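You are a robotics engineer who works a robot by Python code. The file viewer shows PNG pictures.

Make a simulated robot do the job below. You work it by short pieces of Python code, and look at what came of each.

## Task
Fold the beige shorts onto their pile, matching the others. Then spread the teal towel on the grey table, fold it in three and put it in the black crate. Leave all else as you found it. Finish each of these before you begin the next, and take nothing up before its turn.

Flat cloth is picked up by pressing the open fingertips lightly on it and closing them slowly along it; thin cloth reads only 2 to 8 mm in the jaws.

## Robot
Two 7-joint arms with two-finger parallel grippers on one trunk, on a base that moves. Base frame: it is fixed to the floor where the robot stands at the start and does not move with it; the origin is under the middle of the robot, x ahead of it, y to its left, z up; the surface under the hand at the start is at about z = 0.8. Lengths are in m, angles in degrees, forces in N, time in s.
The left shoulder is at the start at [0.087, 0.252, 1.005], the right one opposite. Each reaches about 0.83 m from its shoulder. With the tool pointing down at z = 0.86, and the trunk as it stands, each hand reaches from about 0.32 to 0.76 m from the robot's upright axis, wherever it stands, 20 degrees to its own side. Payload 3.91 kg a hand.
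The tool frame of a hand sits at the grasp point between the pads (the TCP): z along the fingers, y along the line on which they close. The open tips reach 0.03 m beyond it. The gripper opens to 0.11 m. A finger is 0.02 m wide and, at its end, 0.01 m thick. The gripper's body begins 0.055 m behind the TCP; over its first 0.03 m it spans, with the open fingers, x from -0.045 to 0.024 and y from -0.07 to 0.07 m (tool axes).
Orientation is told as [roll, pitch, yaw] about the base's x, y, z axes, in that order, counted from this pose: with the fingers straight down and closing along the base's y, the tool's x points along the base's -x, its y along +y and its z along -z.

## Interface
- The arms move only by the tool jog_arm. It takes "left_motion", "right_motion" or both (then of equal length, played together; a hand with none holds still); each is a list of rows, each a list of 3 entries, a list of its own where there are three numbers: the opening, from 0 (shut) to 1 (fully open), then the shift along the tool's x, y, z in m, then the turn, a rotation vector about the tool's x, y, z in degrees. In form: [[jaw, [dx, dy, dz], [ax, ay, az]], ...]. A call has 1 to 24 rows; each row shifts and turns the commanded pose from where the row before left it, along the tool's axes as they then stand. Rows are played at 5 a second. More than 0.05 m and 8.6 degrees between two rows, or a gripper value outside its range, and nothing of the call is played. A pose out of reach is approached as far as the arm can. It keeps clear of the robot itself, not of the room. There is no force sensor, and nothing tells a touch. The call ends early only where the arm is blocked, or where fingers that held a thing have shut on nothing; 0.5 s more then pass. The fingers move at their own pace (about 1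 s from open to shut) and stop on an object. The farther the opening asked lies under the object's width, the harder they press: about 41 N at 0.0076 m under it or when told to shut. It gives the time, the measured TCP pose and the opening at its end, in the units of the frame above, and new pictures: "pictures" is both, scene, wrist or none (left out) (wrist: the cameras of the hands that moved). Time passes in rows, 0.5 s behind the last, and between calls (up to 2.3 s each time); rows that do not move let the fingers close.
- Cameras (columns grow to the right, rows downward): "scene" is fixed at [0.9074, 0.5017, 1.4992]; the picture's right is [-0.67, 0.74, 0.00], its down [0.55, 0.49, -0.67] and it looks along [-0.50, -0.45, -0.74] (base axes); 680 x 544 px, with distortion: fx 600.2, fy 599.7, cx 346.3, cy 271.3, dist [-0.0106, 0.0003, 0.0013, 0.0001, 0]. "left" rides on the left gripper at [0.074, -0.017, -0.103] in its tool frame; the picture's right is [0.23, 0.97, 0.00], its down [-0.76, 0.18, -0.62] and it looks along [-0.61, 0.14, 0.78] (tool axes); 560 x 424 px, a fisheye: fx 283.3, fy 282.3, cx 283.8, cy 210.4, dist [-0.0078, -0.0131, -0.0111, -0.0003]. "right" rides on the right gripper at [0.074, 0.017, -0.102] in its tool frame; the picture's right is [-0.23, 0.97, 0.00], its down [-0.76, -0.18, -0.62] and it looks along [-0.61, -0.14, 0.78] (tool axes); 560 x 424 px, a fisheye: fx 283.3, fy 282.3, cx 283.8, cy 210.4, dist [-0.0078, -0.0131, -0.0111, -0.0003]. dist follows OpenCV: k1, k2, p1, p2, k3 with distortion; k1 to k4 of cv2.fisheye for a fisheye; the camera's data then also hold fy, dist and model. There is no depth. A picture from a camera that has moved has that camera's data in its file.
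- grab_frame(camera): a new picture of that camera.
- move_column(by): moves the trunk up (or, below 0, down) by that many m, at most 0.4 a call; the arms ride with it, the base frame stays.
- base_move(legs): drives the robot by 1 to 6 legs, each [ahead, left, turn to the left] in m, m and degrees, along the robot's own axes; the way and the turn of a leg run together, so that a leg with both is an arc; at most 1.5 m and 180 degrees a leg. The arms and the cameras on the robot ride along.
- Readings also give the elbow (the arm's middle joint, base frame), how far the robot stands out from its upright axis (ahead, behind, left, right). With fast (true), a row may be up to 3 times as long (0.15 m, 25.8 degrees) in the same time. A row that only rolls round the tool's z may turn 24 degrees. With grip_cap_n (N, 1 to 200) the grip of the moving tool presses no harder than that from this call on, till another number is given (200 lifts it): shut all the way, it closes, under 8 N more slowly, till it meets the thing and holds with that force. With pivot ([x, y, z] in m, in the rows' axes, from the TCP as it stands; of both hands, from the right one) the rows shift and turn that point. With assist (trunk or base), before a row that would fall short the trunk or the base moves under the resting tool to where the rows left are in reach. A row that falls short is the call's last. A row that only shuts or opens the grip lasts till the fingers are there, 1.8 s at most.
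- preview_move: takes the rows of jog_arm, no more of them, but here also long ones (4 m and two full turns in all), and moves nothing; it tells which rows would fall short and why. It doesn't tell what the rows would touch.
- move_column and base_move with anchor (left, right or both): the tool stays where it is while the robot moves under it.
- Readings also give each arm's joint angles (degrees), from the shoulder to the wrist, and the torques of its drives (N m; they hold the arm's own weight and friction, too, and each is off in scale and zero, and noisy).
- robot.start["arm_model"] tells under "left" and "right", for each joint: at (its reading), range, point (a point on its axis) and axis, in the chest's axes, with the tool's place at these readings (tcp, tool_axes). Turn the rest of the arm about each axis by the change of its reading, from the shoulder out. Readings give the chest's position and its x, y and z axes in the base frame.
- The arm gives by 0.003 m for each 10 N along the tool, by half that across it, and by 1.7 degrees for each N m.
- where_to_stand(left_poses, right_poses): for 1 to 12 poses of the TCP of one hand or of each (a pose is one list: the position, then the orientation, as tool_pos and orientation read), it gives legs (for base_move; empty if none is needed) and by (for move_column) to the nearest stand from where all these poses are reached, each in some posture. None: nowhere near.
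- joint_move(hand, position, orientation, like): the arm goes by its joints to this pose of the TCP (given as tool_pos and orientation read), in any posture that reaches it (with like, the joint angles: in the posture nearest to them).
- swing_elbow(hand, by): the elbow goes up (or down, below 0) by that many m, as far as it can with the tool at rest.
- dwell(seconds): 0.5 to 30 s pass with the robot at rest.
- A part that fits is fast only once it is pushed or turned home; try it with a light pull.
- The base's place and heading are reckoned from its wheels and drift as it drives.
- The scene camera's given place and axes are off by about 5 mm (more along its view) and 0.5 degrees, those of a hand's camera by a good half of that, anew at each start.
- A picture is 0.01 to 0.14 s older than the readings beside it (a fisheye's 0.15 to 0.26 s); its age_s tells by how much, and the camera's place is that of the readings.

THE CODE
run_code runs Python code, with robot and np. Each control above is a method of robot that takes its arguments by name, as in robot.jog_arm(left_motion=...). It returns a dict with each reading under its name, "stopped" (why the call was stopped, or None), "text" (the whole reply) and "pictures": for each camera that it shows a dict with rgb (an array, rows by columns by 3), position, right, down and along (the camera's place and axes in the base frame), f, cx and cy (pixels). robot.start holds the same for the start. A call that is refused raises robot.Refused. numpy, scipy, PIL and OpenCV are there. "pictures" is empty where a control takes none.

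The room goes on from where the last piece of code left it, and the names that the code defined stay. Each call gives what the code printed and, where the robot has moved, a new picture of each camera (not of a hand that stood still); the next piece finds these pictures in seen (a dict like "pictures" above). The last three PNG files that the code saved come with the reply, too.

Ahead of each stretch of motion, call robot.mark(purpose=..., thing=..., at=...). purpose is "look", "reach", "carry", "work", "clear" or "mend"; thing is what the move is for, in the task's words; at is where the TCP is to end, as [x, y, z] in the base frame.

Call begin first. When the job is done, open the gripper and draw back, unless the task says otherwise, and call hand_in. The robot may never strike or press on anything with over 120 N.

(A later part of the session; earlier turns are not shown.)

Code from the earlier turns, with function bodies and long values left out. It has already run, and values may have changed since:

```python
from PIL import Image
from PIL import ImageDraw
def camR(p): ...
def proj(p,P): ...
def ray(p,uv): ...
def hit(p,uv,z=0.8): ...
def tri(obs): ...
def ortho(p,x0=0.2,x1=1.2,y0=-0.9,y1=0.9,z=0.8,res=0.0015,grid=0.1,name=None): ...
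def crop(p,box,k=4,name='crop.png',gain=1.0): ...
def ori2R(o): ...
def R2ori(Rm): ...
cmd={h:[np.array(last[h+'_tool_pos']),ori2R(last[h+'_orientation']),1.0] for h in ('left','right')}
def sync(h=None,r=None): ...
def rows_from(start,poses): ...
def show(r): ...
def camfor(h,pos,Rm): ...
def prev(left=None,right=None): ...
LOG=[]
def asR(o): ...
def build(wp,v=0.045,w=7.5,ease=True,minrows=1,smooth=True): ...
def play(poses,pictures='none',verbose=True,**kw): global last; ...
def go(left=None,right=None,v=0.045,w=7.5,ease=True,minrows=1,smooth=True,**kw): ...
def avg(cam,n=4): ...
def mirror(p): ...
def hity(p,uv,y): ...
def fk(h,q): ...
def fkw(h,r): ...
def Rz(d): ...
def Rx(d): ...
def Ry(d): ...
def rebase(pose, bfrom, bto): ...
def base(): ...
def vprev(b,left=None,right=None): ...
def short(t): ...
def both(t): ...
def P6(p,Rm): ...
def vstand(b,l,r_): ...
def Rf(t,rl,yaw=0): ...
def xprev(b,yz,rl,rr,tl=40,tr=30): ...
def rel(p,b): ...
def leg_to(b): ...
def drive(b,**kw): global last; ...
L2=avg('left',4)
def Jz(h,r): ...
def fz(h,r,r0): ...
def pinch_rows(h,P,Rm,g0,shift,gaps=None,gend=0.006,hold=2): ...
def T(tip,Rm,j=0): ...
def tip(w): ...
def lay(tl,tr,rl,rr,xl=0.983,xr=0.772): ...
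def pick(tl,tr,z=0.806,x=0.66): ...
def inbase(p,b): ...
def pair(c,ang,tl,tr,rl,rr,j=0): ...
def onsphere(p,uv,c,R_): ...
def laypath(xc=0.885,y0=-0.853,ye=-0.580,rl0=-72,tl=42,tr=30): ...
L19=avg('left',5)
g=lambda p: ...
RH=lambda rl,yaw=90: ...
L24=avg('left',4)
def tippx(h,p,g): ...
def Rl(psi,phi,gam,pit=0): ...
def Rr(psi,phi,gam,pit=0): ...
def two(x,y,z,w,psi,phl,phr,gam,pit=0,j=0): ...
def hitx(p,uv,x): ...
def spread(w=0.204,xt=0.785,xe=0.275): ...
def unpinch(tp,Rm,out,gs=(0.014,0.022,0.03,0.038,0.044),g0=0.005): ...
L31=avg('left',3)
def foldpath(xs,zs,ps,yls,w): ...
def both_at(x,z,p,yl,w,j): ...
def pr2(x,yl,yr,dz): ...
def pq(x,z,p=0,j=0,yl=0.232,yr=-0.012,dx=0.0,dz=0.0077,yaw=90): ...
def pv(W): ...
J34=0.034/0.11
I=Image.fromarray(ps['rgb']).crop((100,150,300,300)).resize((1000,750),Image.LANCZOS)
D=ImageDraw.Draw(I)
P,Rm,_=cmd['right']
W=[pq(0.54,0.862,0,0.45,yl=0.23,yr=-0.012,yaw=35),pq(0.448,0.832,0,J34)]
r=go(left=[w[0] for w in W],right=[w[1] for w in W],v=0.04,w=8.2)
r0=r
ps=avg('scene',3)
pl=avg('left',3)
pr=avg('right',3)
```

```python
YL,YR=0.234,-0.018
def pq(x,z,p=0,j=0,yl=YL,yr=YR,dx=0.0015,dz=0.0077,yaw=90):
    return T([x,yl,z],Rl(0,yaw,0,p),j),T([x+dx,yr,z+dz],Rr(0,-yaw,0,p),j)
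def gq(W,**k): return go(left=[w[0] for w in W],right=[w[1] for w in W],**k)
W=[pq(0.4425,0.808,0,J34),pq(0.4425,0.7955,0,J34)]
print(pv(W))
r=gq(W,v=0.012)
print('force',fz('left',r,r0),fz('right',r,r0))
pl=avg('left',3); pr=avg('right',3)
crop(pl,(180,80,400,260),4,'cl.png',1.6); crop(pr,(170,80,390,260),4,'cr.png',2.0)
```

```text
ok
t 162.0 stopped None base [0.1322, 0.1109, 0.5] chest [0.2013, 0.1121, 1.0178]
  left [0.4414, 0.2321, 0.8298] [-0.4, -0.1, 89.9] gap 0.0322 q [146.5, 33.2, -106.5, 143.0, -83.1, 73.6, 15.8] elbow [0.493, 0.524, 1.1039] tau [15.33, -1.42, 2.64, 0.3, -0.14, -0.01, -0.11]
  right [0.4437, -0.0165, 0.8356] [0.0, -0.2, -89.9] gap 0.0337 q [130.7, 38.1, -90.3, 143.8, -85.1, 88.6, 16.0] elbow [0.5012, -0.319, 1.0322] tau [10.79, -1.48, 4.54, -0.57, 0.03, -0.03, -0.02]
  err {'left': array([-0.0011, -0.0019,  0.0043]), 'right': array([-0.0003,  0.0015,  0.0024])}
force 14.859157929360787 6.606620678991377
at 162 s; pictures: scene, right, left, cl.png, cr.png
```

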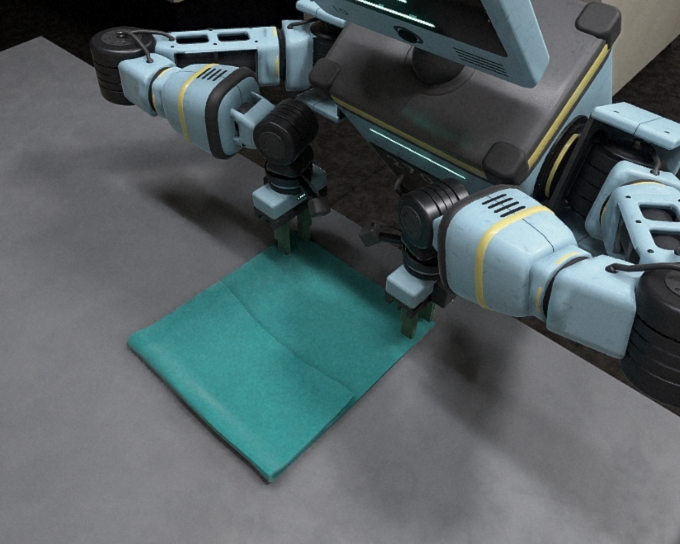

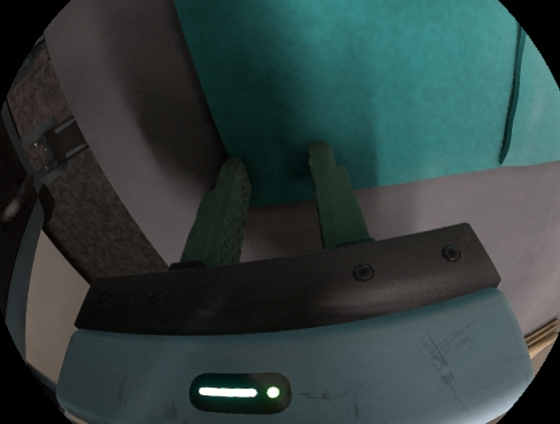

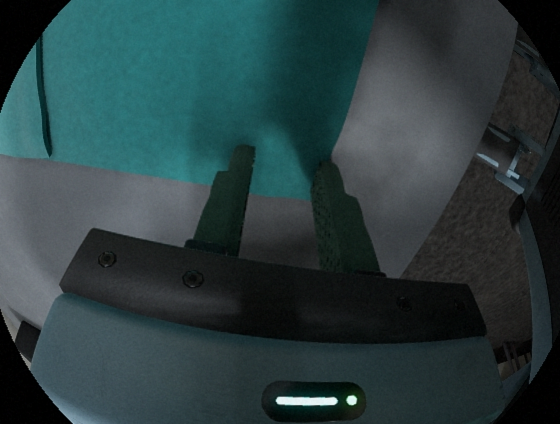

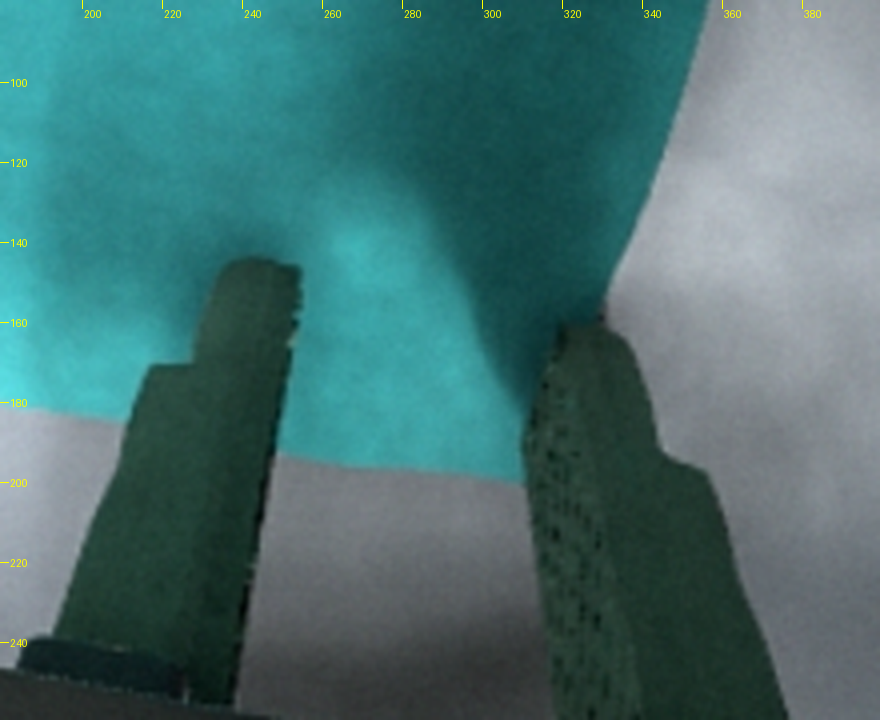

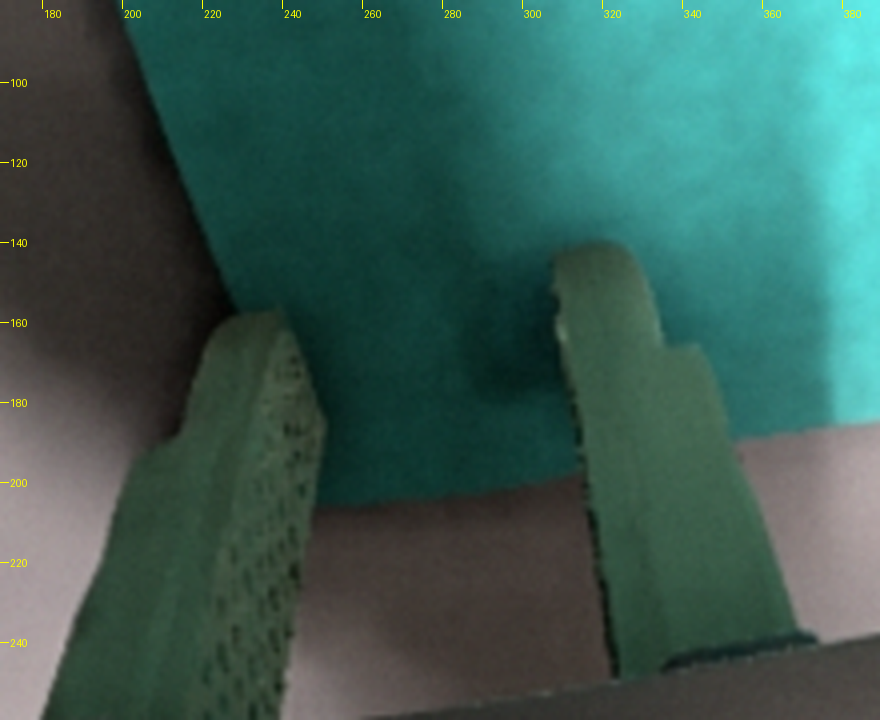

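```python
G2=[.030,.026,.022,.018,.013]
PL=cmd['left'][0]+[0,0,0.0018]; PR=cmd['right'][0]+[0,0,-0.0003]
rows={'left':pinch_rows('left',PL,cmd['left'][1],0.034,[1,0,0],gaps=G2,gend=0.005),'right':pinch_rows('right',PR,cmd['right'][1],0.034,[1,0,0],gaps=G2,gend=0.005)}
r=play(rows)
pl=avg('left',3); pr=avg('right',3)
crop(pl,(150,40,420,260),3,'cl.png',1.6); crop(pr,(140,40,410,260),3,'cr.png',2.0)
```

```text
t 164.0 stopped None base [0.1322, 0.1108, 0.5] chest [0.2011, 0.112, 1.0178]
  left [0.4555, 0.2316, 0.8303] [-0.1, 0.5, 90.0] gap 0.0032 q [145.8, 34.2, -106.4, 140.5, -82.8, 73.8, 12.6] elbow [0.491, 0.5291, 1.1001] tau [16.68, 0.02, 3.17, -0.56, -0.38, 0.61, -0.02]
  right [0.4565, -0.017, 0.8357] [0.2, 0.2, -89.9] gap 0.0048 q [130.3, 38.9, -90.2, 141.8, -85.6, 88.6, 13.2] elbow [0.498, -0.323, 1.0299] tau [10.76, -0.09, 4.34, -1.05, -0.38, 0.45, -0.04]
  err {'left': array([-0.0015, -0.0024,  0.003 ]), 'right': array([-0.002 ,  0.001 ,  0.0028])}
at 164 s; pictures: scene, right, left, cl.png, cr.png
```

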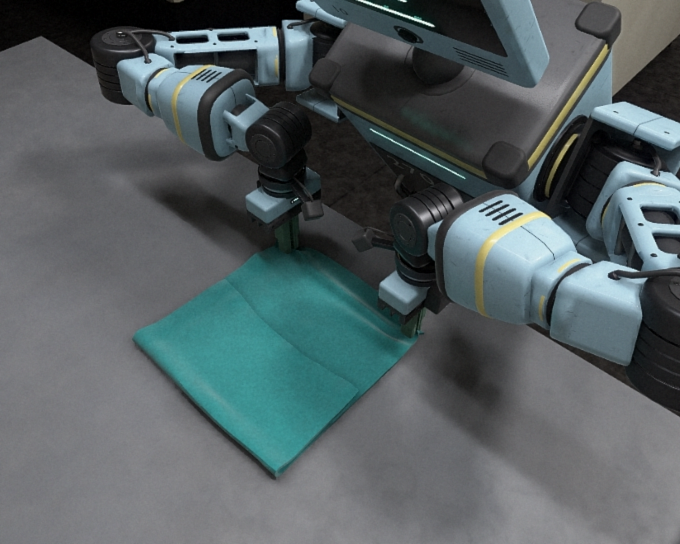

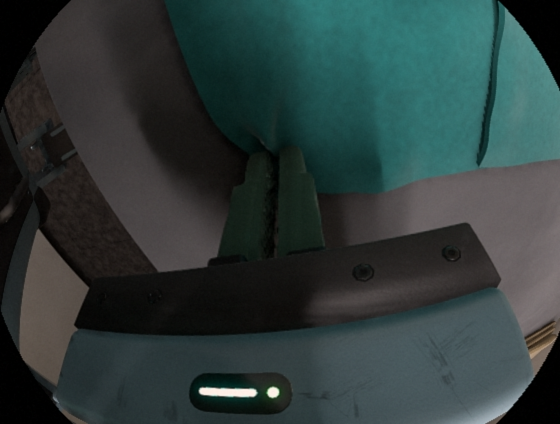

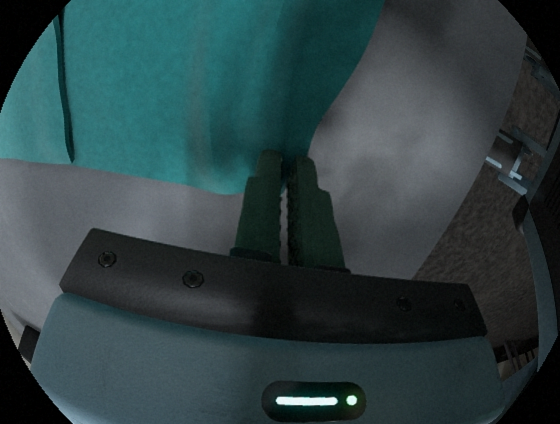

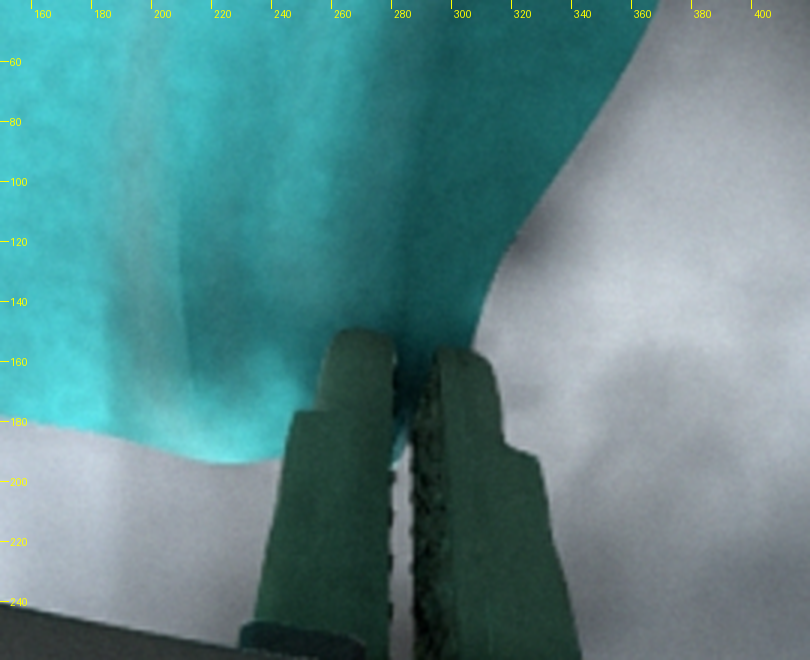

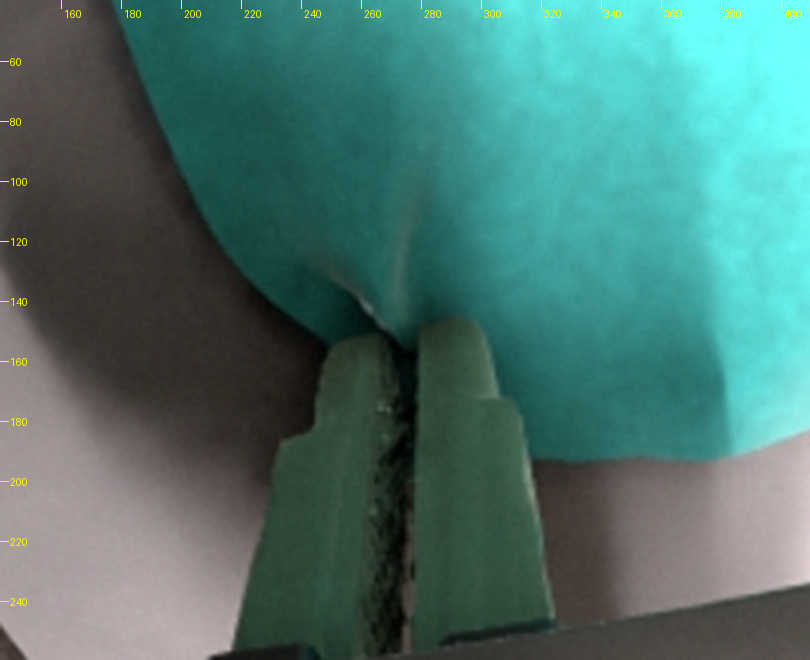

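```python
robot.mark(purpose='work',thing='teal towel: fold the near third over',at=[0.687,0.232,0.85])
W=[pq(0.459,0.818),pq(0.49,0.868),pq(0.57,0.897,4),pq(0.635,0.868,8),pq(0.668,0.838,10)]
print(pv(W))
r=gq(W,v=0.026)
ps=avg('scene',3); pl=avg('left',3); pr=avg('right',3)
crop(ps,(110,220,410,500),3,'c.png',1.3)
ortho(ps,0.45,0.82,-0.15,0.35,z=0.803,res=0.0006,grid=0.05,name='o.png')
```

```text
ok
t 167.0 stopped None base [0.1322, 0.1109, 0.5] chest [0.2017, 0.112, 1.018]
  left [0.6728, 0.2325, 0.8679] [9.8, 0.4, 89.8] gap 0.003 q [139.8, 25.0, -102.8, 86.3, -68.0, 89.2, -31.9] elbow [0.521, 0.48, 1.0782] tau [28.15, 0.56, 5.23, -0.83, -0.32, 0.57, -0.21]
  right [0.6737, -0.0177, 0.8766] [-10.0, 0.2, -90.1] gap 0.004 q [130.5, 28.1, -87.7, 87.3, -76.8, 99.6, -28.9] elbow [0.5268, -0.2679, 1.0351] tau [18.57, 0.16, 7.3, -0.57, -0.3, 0.57, 0.04]
  err {'left': array([-0.0004, -0.0015,  0.0004]), 'right': array([-0.001 ,  0.0003,  0.0014])}
at 167 s; pictures: scene, right, left, c.png, o.png
```

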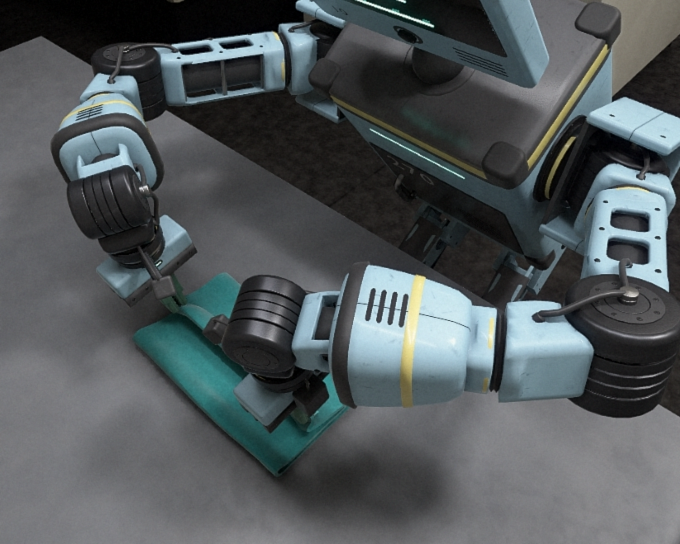

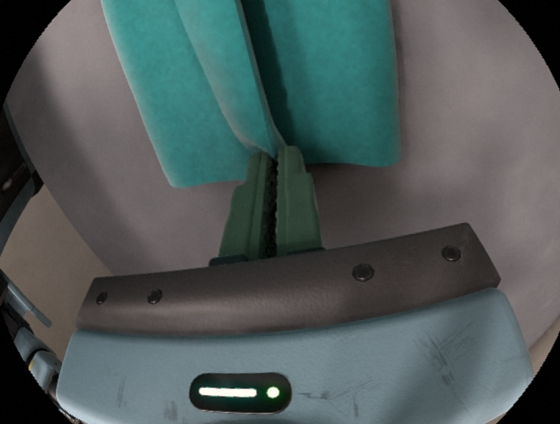

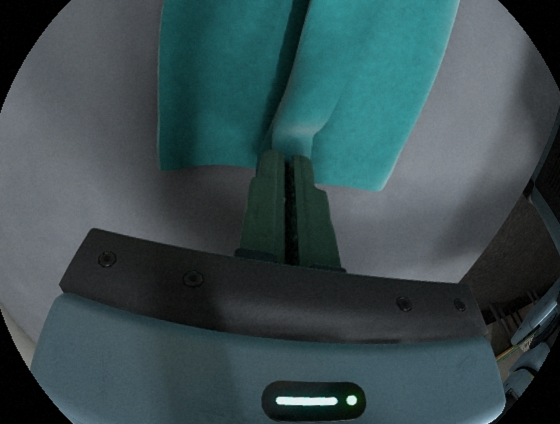

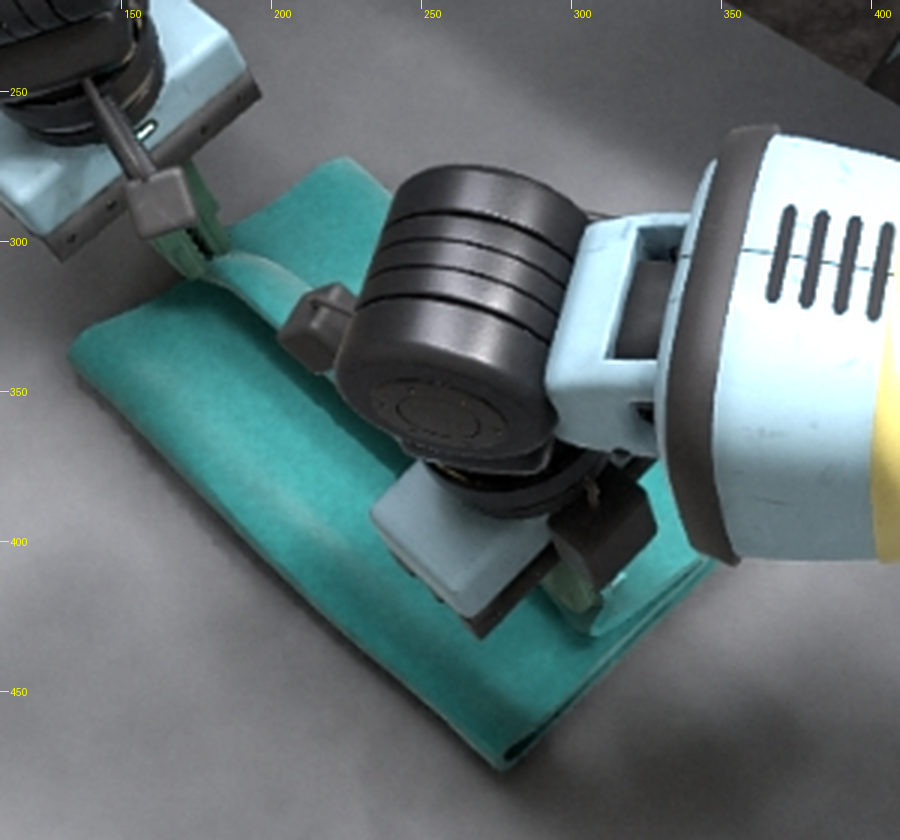

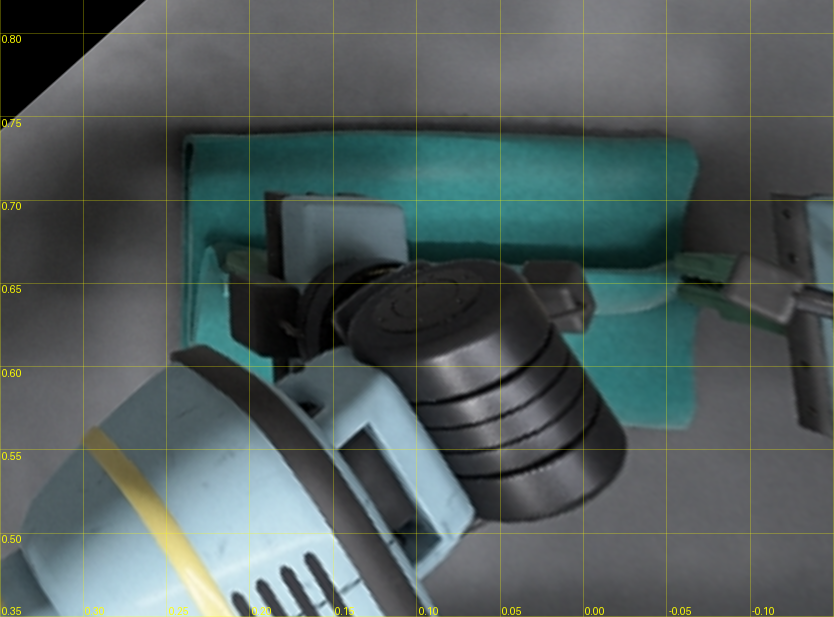

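```python
ortho(pl,0.53,0.78,0.08,0.30,z=0.806,res=0.0003,grid=0.01,name='ol.png')
ortho(pr,0.53,0.78,-0.09,0.13,z=0.813,res=0.0003,grid=0.01,name='or.png')
crop(ps,(260,380,360,490),8,'c.png',1.5)
```

```text
at 167 s; pictures: ol.png, or.png, c.png
```

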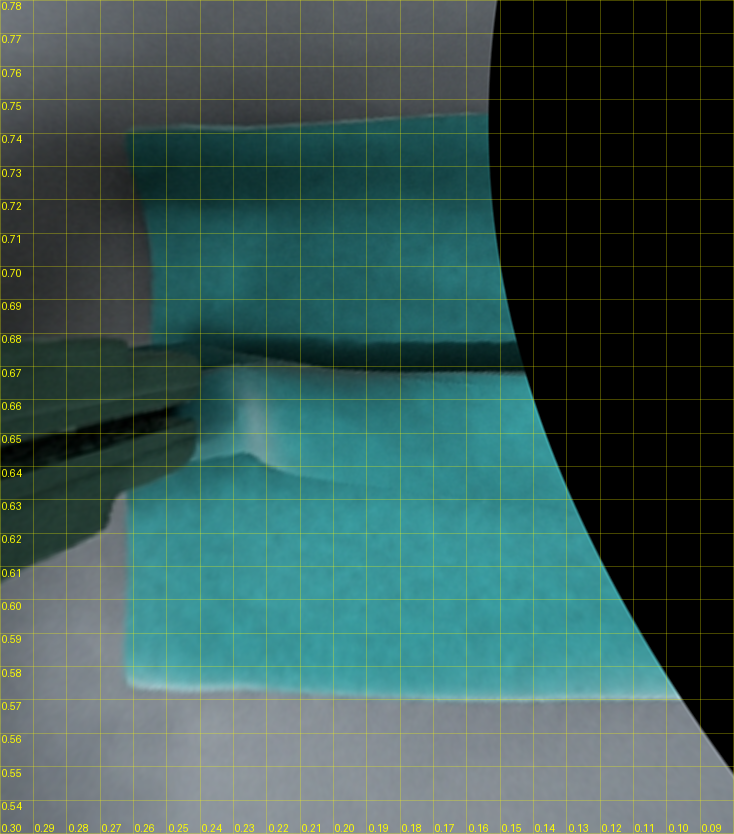

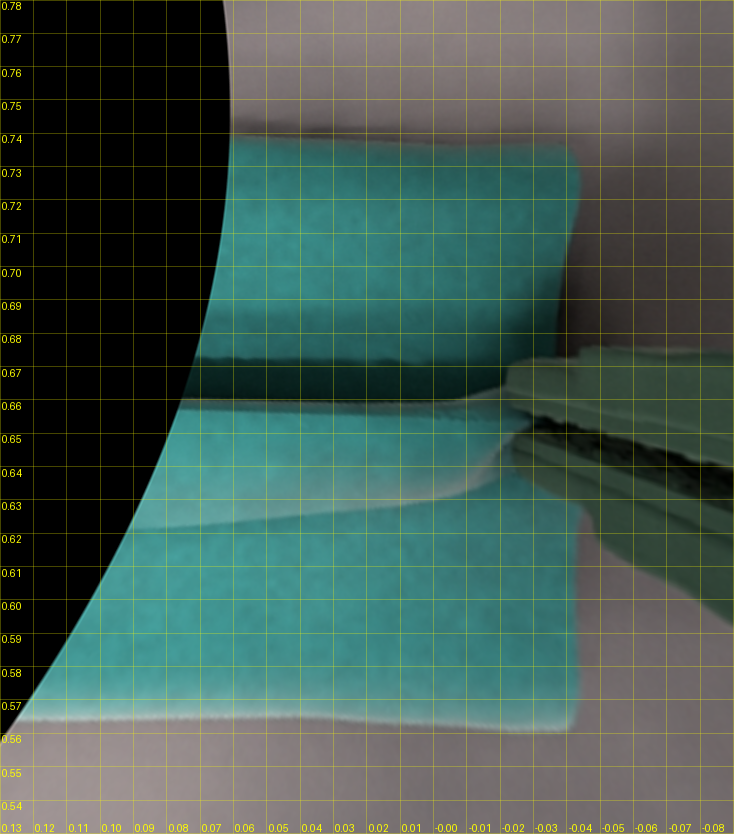

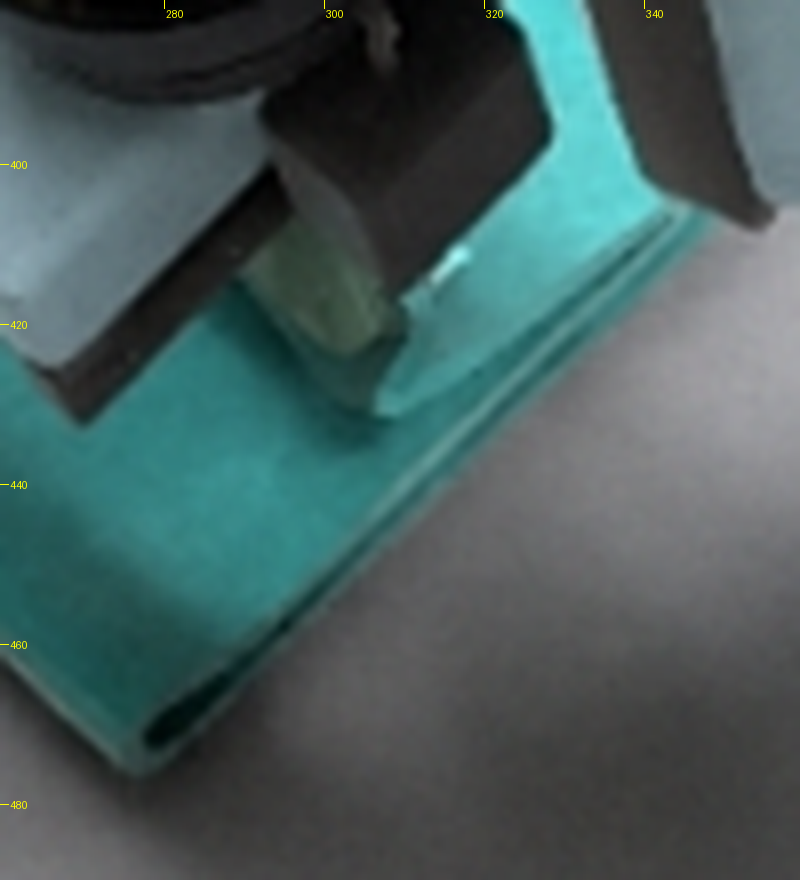

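```python
def nq(xn,zn,p,g,**k):
    u=Ry(p)@np.array([1,0,0.]); c=np.array([xn,0,zn])+(g/2+0.005)*u
    return pq(c[0],c[2],p,g/0.11,**k)
W=[pq(0.674,0.833,10),pq(0.682,0.827,10,dx=0.003),pq(0.687,0.824,10,dx=0.004),pq(0.688,0.823,9,dx=0.004),
   pq(0.689,0.825,6,0.018/0.11,dx=0.004),pq(0.689,0.828,2,0.034/0.11,dx=0.004),pq(0.687,0.833,-3,0.048/0.11,dx=0.003),pq(0.682,0.838,-9,0.06/0.11,yl=0.231,yr=-0.015),
   nq(0.641,0.829,-14,0.06,yl=0.226,yr=-0.010),nq(0.636,0.825,-15,0.06,yl=0.224,yr=-0.008)]
print(pv(W+[nq(0.636,0.813,-15,0.06),nq(0.73,0.82,-15,0.06)]))
r=play({'left':[w[0] for w in W],'right':[w[1] for w in W]})
ps=avg('scene',3); pl=avg('left',3); pr=avg('right',3)
crop(ps,(110,220,410,500),3,'c.png',1.3)
ortho(pl,0.53,0.78,0.08,0.30,z=0.812,res=0.0003,grid=0.01,name='ol.png')
ortho(pr,0.53,0.78,-0.09,0.13,z=0.819,res=0.0003,grid=0.01,name='or.png')
```

```text
ok
t 169.5 stopped None base [0.1322, 0.1108, 0.5] chest [0.202, 0.1121, 1.0167]
  left [0.6615, 0.2227, 0.8628] [-15.0, 0.0, 89.8] gap 0.0595 q [146.3, 29.5, -108.0, 108.7, -89.9, 73.9, -12.2] elbow [0.5021, 0.5048, 1.1051] tau [25.37, -0.53, 6.06, -1.12, -0.28, 0.09, -0.17]
  right [0.6625, -0.0084, 0.8715] [15.2, 0.2, -90.3] gap 0.0601 q [133.3, 34.2, -90.8, 110.0, -97.4, 87.5, -13.3] elbow [0.511, -0.3003, 1.045] tau [16.19, -1.66, 8.12, -1.32, -0.22, 0.03, -0.07]
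  err {'left': array([-0.0005, -0.0013, -0.0002]), 'right': array([-0.001 , -0.0004,  0.0008])}
at 169 s; pictures: scene, right, left, c.png, ol.png, or.png
```

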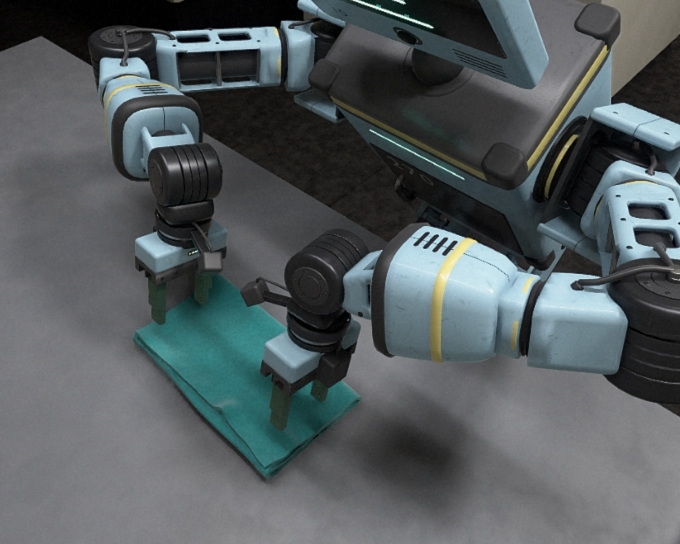

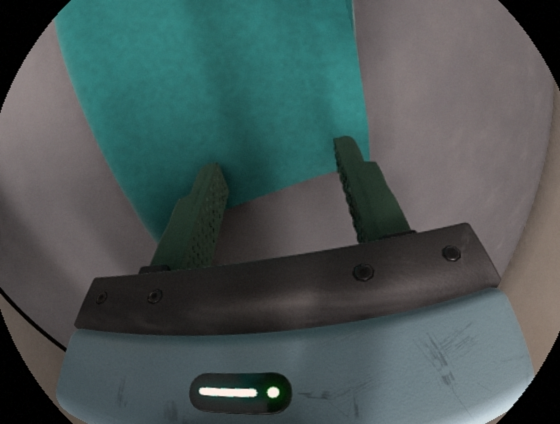

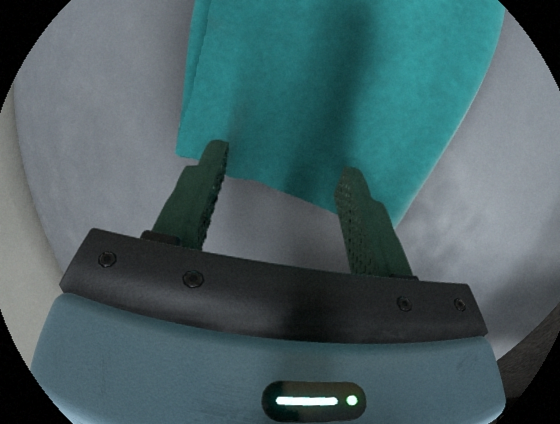

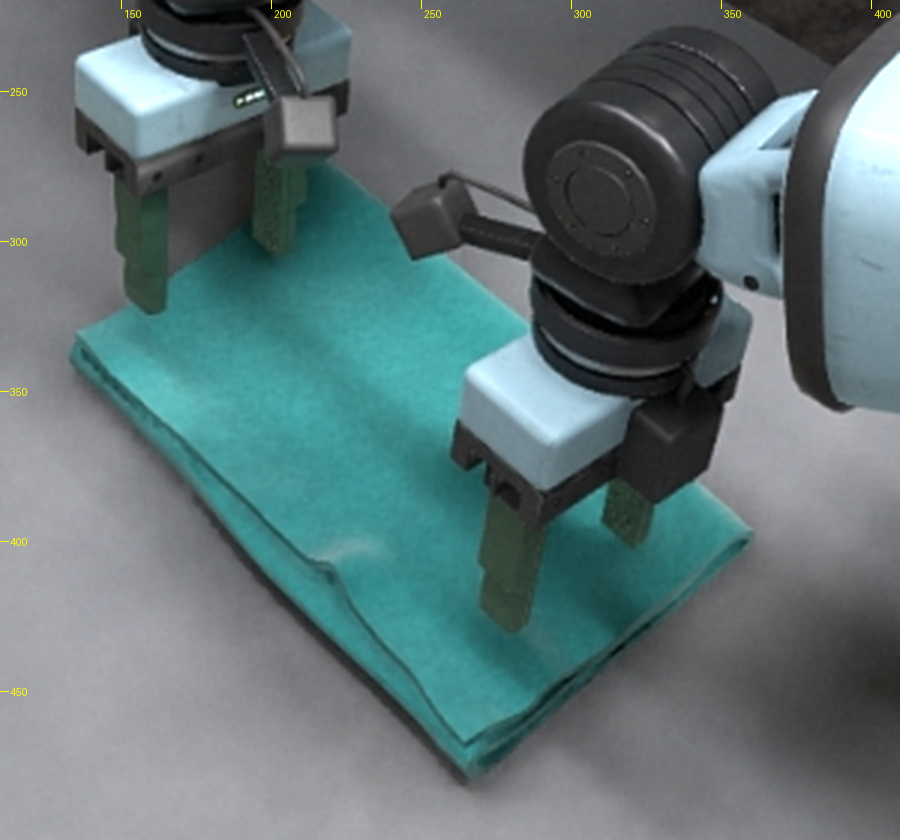

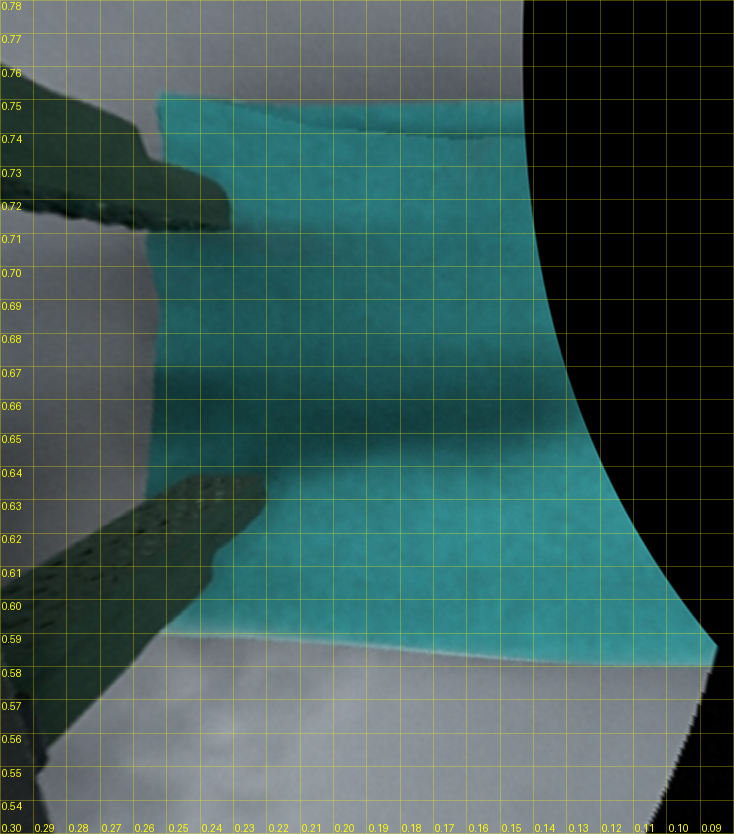

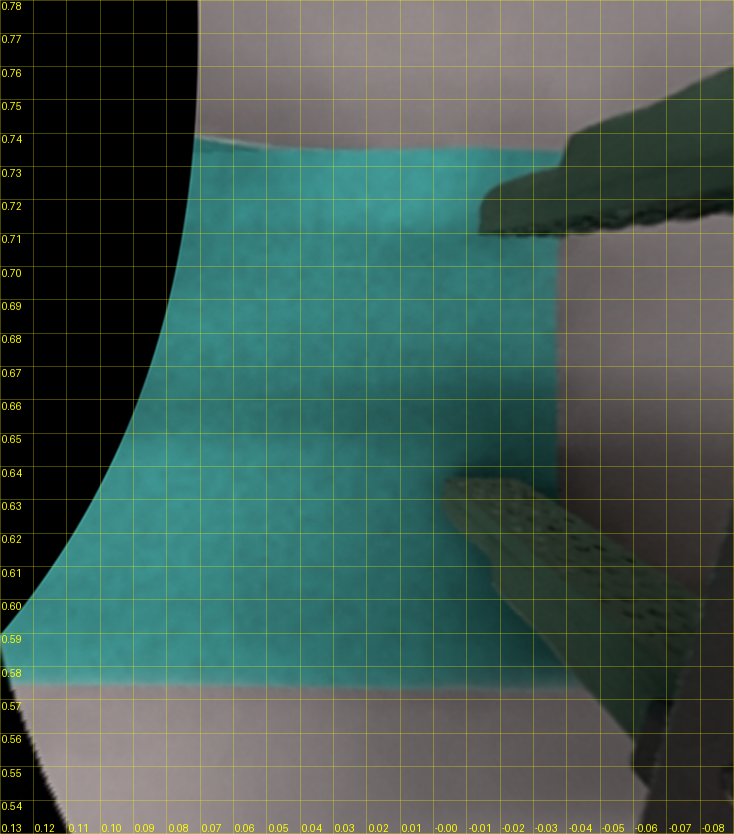

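```python
ortho(ps,0.5,0.8,-0.12,0.3,z=0.815,res=0.0005,grid=0.02,name='o.png')
def cq(x,y,z,a,p=0,j=0,w=0.24,dz=0.0077):
    n=Rz(a)@np.array([0,1,0.]); c=np.array([x,y,z])
    return T(c+n*w/2,Rz(a)@Rl(0,90,0,p),j),T(c-n*w/2+[0,0,dz],Rz(a)@Rr(0,-90,0,p),j)
for z in (1.02,1.05,1.08):
  for p in (0,-15):
    print('lift',z,p,pv([cq(0.705,0.108,0.803,0),cq(0.66,0.108,0.9,0),cq(0.64,0.108,z,0,p)]))
def vp(b,W):
    W0=[cq(0.64,0.108,1.05,0,-10)]
    return both(prev([w[0] for w in W0]+[rebase(w[0],b,base()) for w in W],[w[1] for w in W0]+[rebase(w[1],b,base()) for w in W]))
for b in ([0.10,0.42,40],[0.13,0.42,45],[0.14,0.40,55],[0.14,0.45,50],[0.14,0.5,40],[0.14,0.35,65]):
  for xc in (0.58,0.62,0.65):
    W=[cq(xc,0.76,1.05,90,-10),cq(xc,0.74,0.94,90),cq(xc,0.80,0.87,90),cq(xc,0.855,0.808,90),cq(xc,0.855,0.95,90,0,0.55)]
    print(b,xc,round(b[0]+0.075*np.cos(np.radians(b[2]))+0.145*np.sin(np.radians(b[2])),3),vp(b,W))
```

```text
lift 1.02 0 ok
lift 1.02 -15 ok
lift 1.05 0 ok
lift 1.05 -15 ok
lift 1.08 0 ok
lift 1.08 -15 ok
[0.1, 0.42, 40] 0.58 0.251 right r5 the arm is stretched 0.083/0.0
[0.1, 0.42, 40] 0.62 0.251 right r2 the arm is stretched 0.017/4.0
[0.1, 0.42, 40] 0.65 0.251 right r2 the arm is stretched 0.038/8.0
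[0.13, 0.42, 45] 0.58 0.286 right r6 the arm is stretched 0.13/0.0
[0.13, 0.42, 45] 0.62 0.286 right r5 the arm is stretched 0.044/0.0
[0.13, 0.42, 45] 0.65 0.286 right r5 the arm is stretched 0.084/0.0
[0.14, 0.4, 55] 0.58 0.302 ok
[0.14, 0.4, 55] 0.62 0.302 right r6 the arm is stretched 0.036/0.0
[0.14, 0.4, 55] 0.65 0.302 left r2  meet the robot's body 0.021/3.0 | right r5 the arm is stretched 0.01/0.0
[0.14, 0.45, 50] 0.58 0.299 ok
[0.14, 0.45, 50] 0.62 0.299 ok
[0.14, 0.45, 50] 0.65 0.299 right r6 the arm is stretched 0.033/0.0
[0.14, 0.5, 40] 0.58 0.291 ok
[0.14, 0.5, 40] 0.62 0.291 ok
[0.14, 0.5, 40] 0.65 0.291 right r6 the arm is stretched 0.062/0.0
[0.14, 0.35, 65] 0.58 0.303 left r2  meet the robot's body 0.013/1.0
[0.14, 0.35, 65] 0.62 0.303 left r2  meet the robot's body 0.055/5.0 | right r6 the arm is stretched 0.033/0.0
[0.14, 0.35, 65] 0.65 0.303 left r2  meet the robot's body 0.085/8.0 | right r5 the arm is stretched 0.006/0.0
at 169 s; pictures: scene, o.png
```

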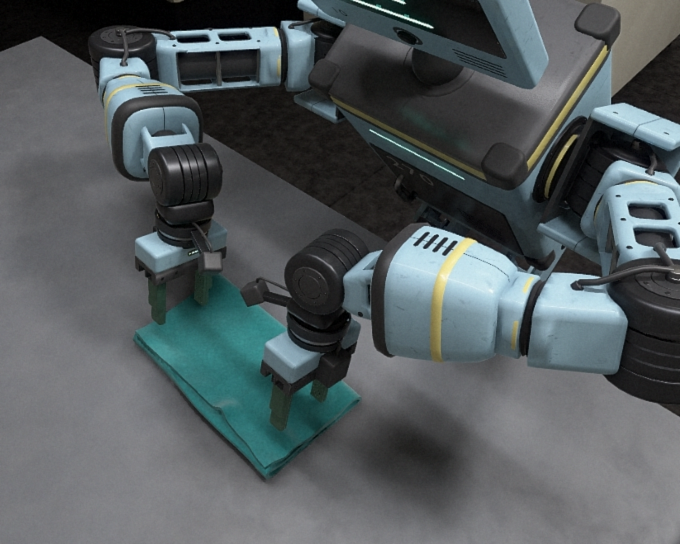

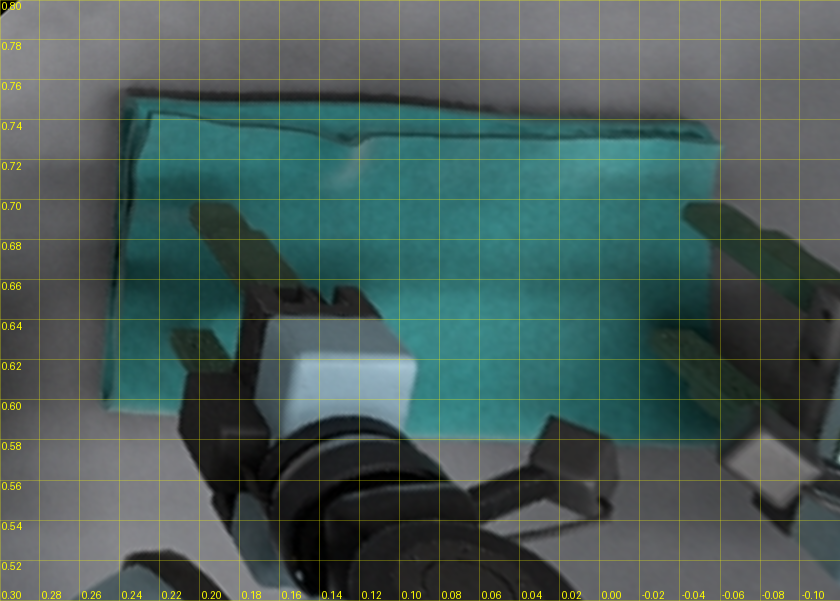

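```python
st=robot.start['pictures']
print({k:(np.round(v['position'],3),np.round(v['along'],2)) for k,v in st.items()})
cands=[]
for k,v in list(globals().items()):
    if isinstance(v,dict) and 'rgb' in v and 'position' in v: cands.append((k,v))
for i,rr in enumerate(LOG):
    for c,v in (rr.get('pictures') or {}).items(): cands.append((f'LOG{i}{c}',v))
for k,v in cands:
    try:
        uv=proj(v,[[0.65,0.81,0.85]])[0]
        if 0<uv[0]<v['rgb'].shape[1] and 0<uv[1]<v['rgb'].shape[0]: print(k,np.round(v['position'],2),uv.round())
    except Exception as e: pass
Image.fromarray(np.hstack([st['left']['rgb'],st['right']['rgb']])).save('w.png')
```

```text
{'scene': (array([0.907, 0.502, 1.499]), array([-0.5 , -0.45, -0.74])), 'right': (array([ 0.322, -0.153,  1.121]), array([ 0.61, -0.14, -0.78])), 'left': (array([0.391, 0.177, 1.16 ]), array([ 0.6 ,  0.14, -0.79]))}
L2 [0.52 0.16 1.16] [521. 254.]
L4 [ 0.43 -0.33  1.11] [544. 309.]
L7 [ 0.59 -0.1   1.02] [207. 305.]
pl [0.65 0.15 0.97] [230. 412.]
Sb [1.08 0.6  1.5 ] [614. 415.]
L9 [ 0.68 -0.29  0.91] [235. 299.]
L19 [0.42 0.57 1.1 ] [392. 209.]
L20 [0.52 0.42 0.99] [206. 363.]
R20 [0.45 0.23 0.94] [471.   7.]
L21 [0.54 0.43 0.95] [137. 366.]
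L22 [0.57 0.44 0.93] [137. 373.]
L23 [0.59 0.44 0.93] [149. 377.]
R24 [0.39 0.08 0.99] [388.   7.]
L24 [0.57 0.52 1.21] [163. 415.]
L27 [0.47 0.29 0.98] [192. 390.]
L31 [0.48 0.21 1.06] [553. 264.]
L34 [0.43 0.21 1.01] [549. 299.]
at 169 s; pictures: w.png
```

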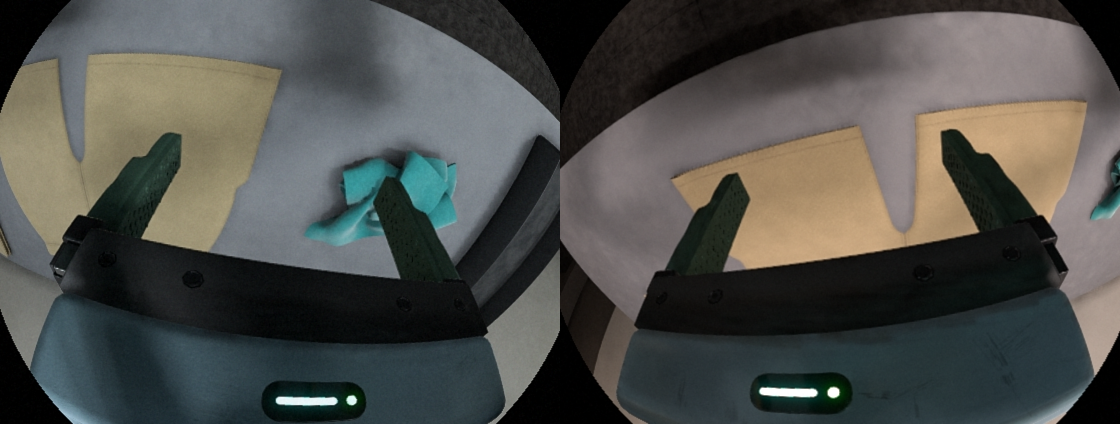

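```python
Image.fromarray(np.clip(np.vstack([np.hstack([L19['rgb'],L2['rgb']]),np.hstack([L24['rgb'],L31['rgb']])])*1.6,0,255).astype(np.uint8)).save('w.png')
ortho(L19,0.2,1.1,0.4,1.2,z=0.88,res=0.001,grid=0.05,name='o.png')
```

```text
at 169 s; pictures: w.png, o.png
```

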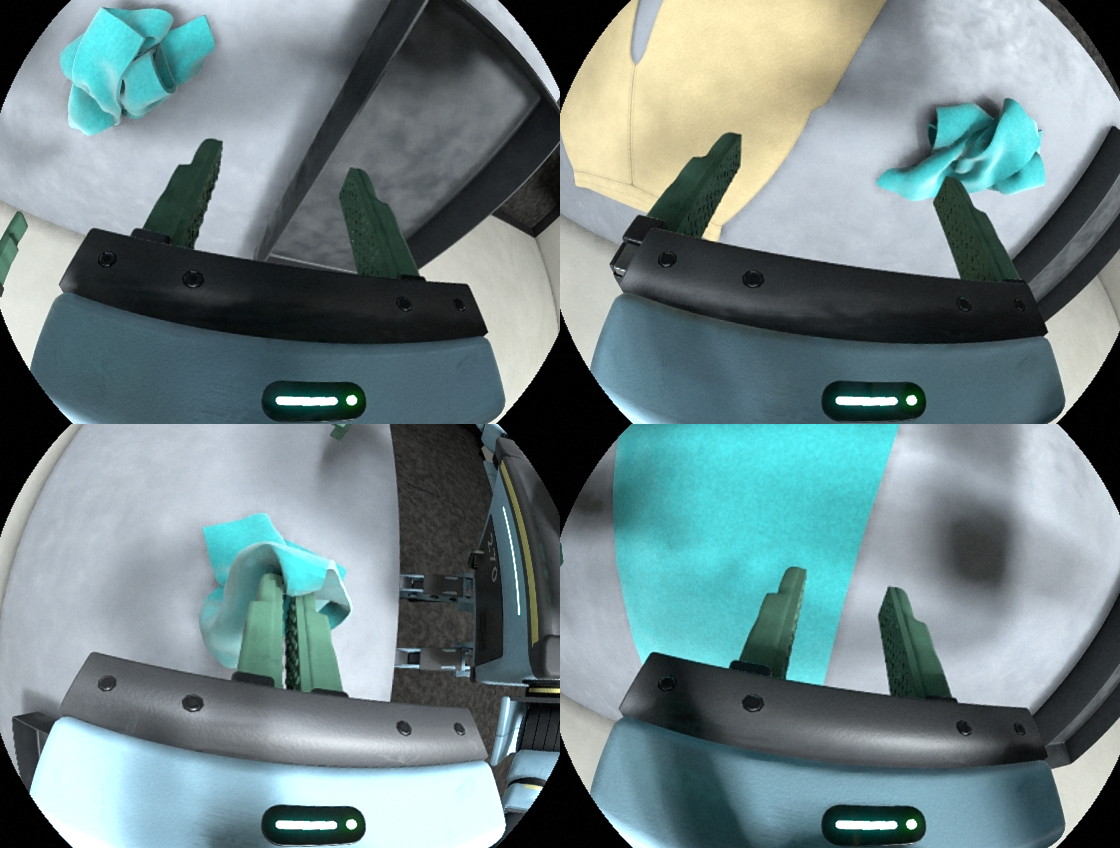

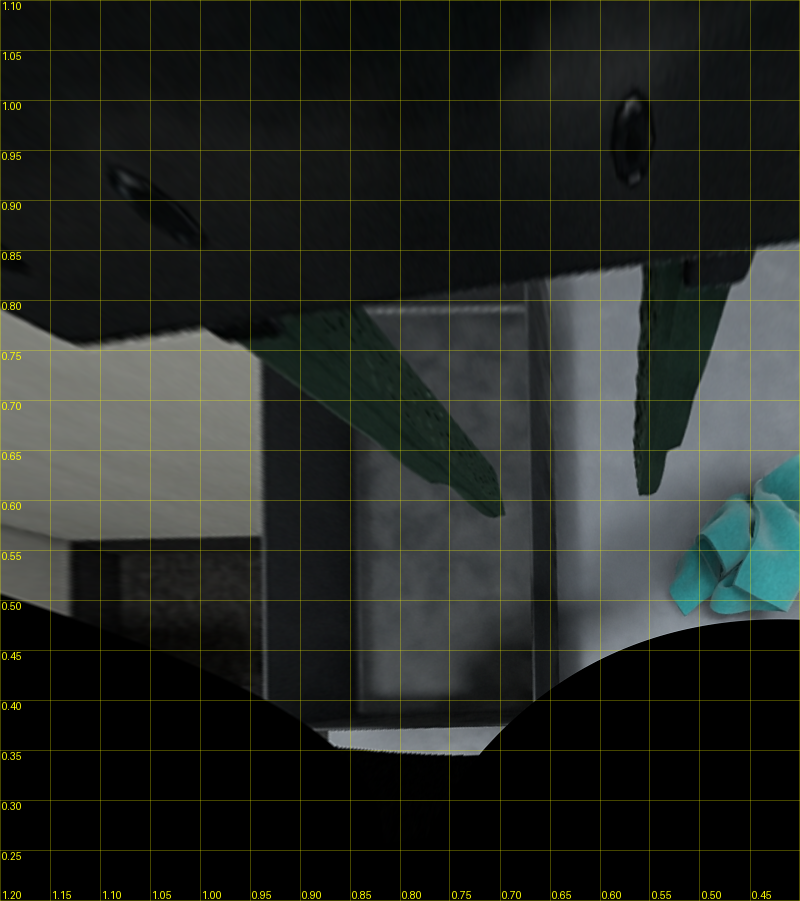

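```python
robot.mark(purpose='reach',thing='teal towel: far edge of the folded packet',at=[0.709,0.228,0.833])
A0=-2.4; J50=0.05/0.11
W=[cq(0.69,0.108,0.84,-1.5,-6,0.49,w=0.237),cq(0.7035,0.1085,0.83,A0,0,J50),cq(0.7035,0.1085,0.822,A0,0,J50)]
r0=gq(W,v=0.014,w=5)
pl=avg('left',3); pr=avg('right',3)
ortho(pl,0.64,0.78,0.16,0.30,z=0.817,res=0.0002,grid=0.01,name='ol.png')
ortho(pr,0.64,0.78,-0.08,0.06,z=0.825,res=0.0002,grid=0.01,name='or.png')
```

```text
t 171.2 stopped None base [0.1322, 0.1109, 0.5] chest [0.202, 0.1121, 1.0167]
  left [0.7078, 0.2271, 0.8513] [0.0, 0.1, 87.7] gap 0.0497 q [140.1, 23.5, -105.5, 85.5, -75.7, 81.7, -33.6] elbow [0.524, 0.473, 1.078] tau [29.98, 0.8, 6.1, -0.63, -0.12, 0.1, -0.11]
  right [0.6977, -0.0118, 0.8605] [0.2, 0.1, -92.3] gap 0.0501 q [130.6, 28.3, -89.6, 89.8, -85.6, 92.7, -25.6] elbow [0.5271, -0.2689, 1.0331] tau [18.84, -0.66, 7.96, -0.41, -0.09, -0.03, 0.02]
  err {'left': array([-0.0007, -0.0013, -0.0007]), 'right': array([-0.0008, -0.0004,  0.0008])}
at 171 s; pictures: scene, right, left, ol.png, or.png
```

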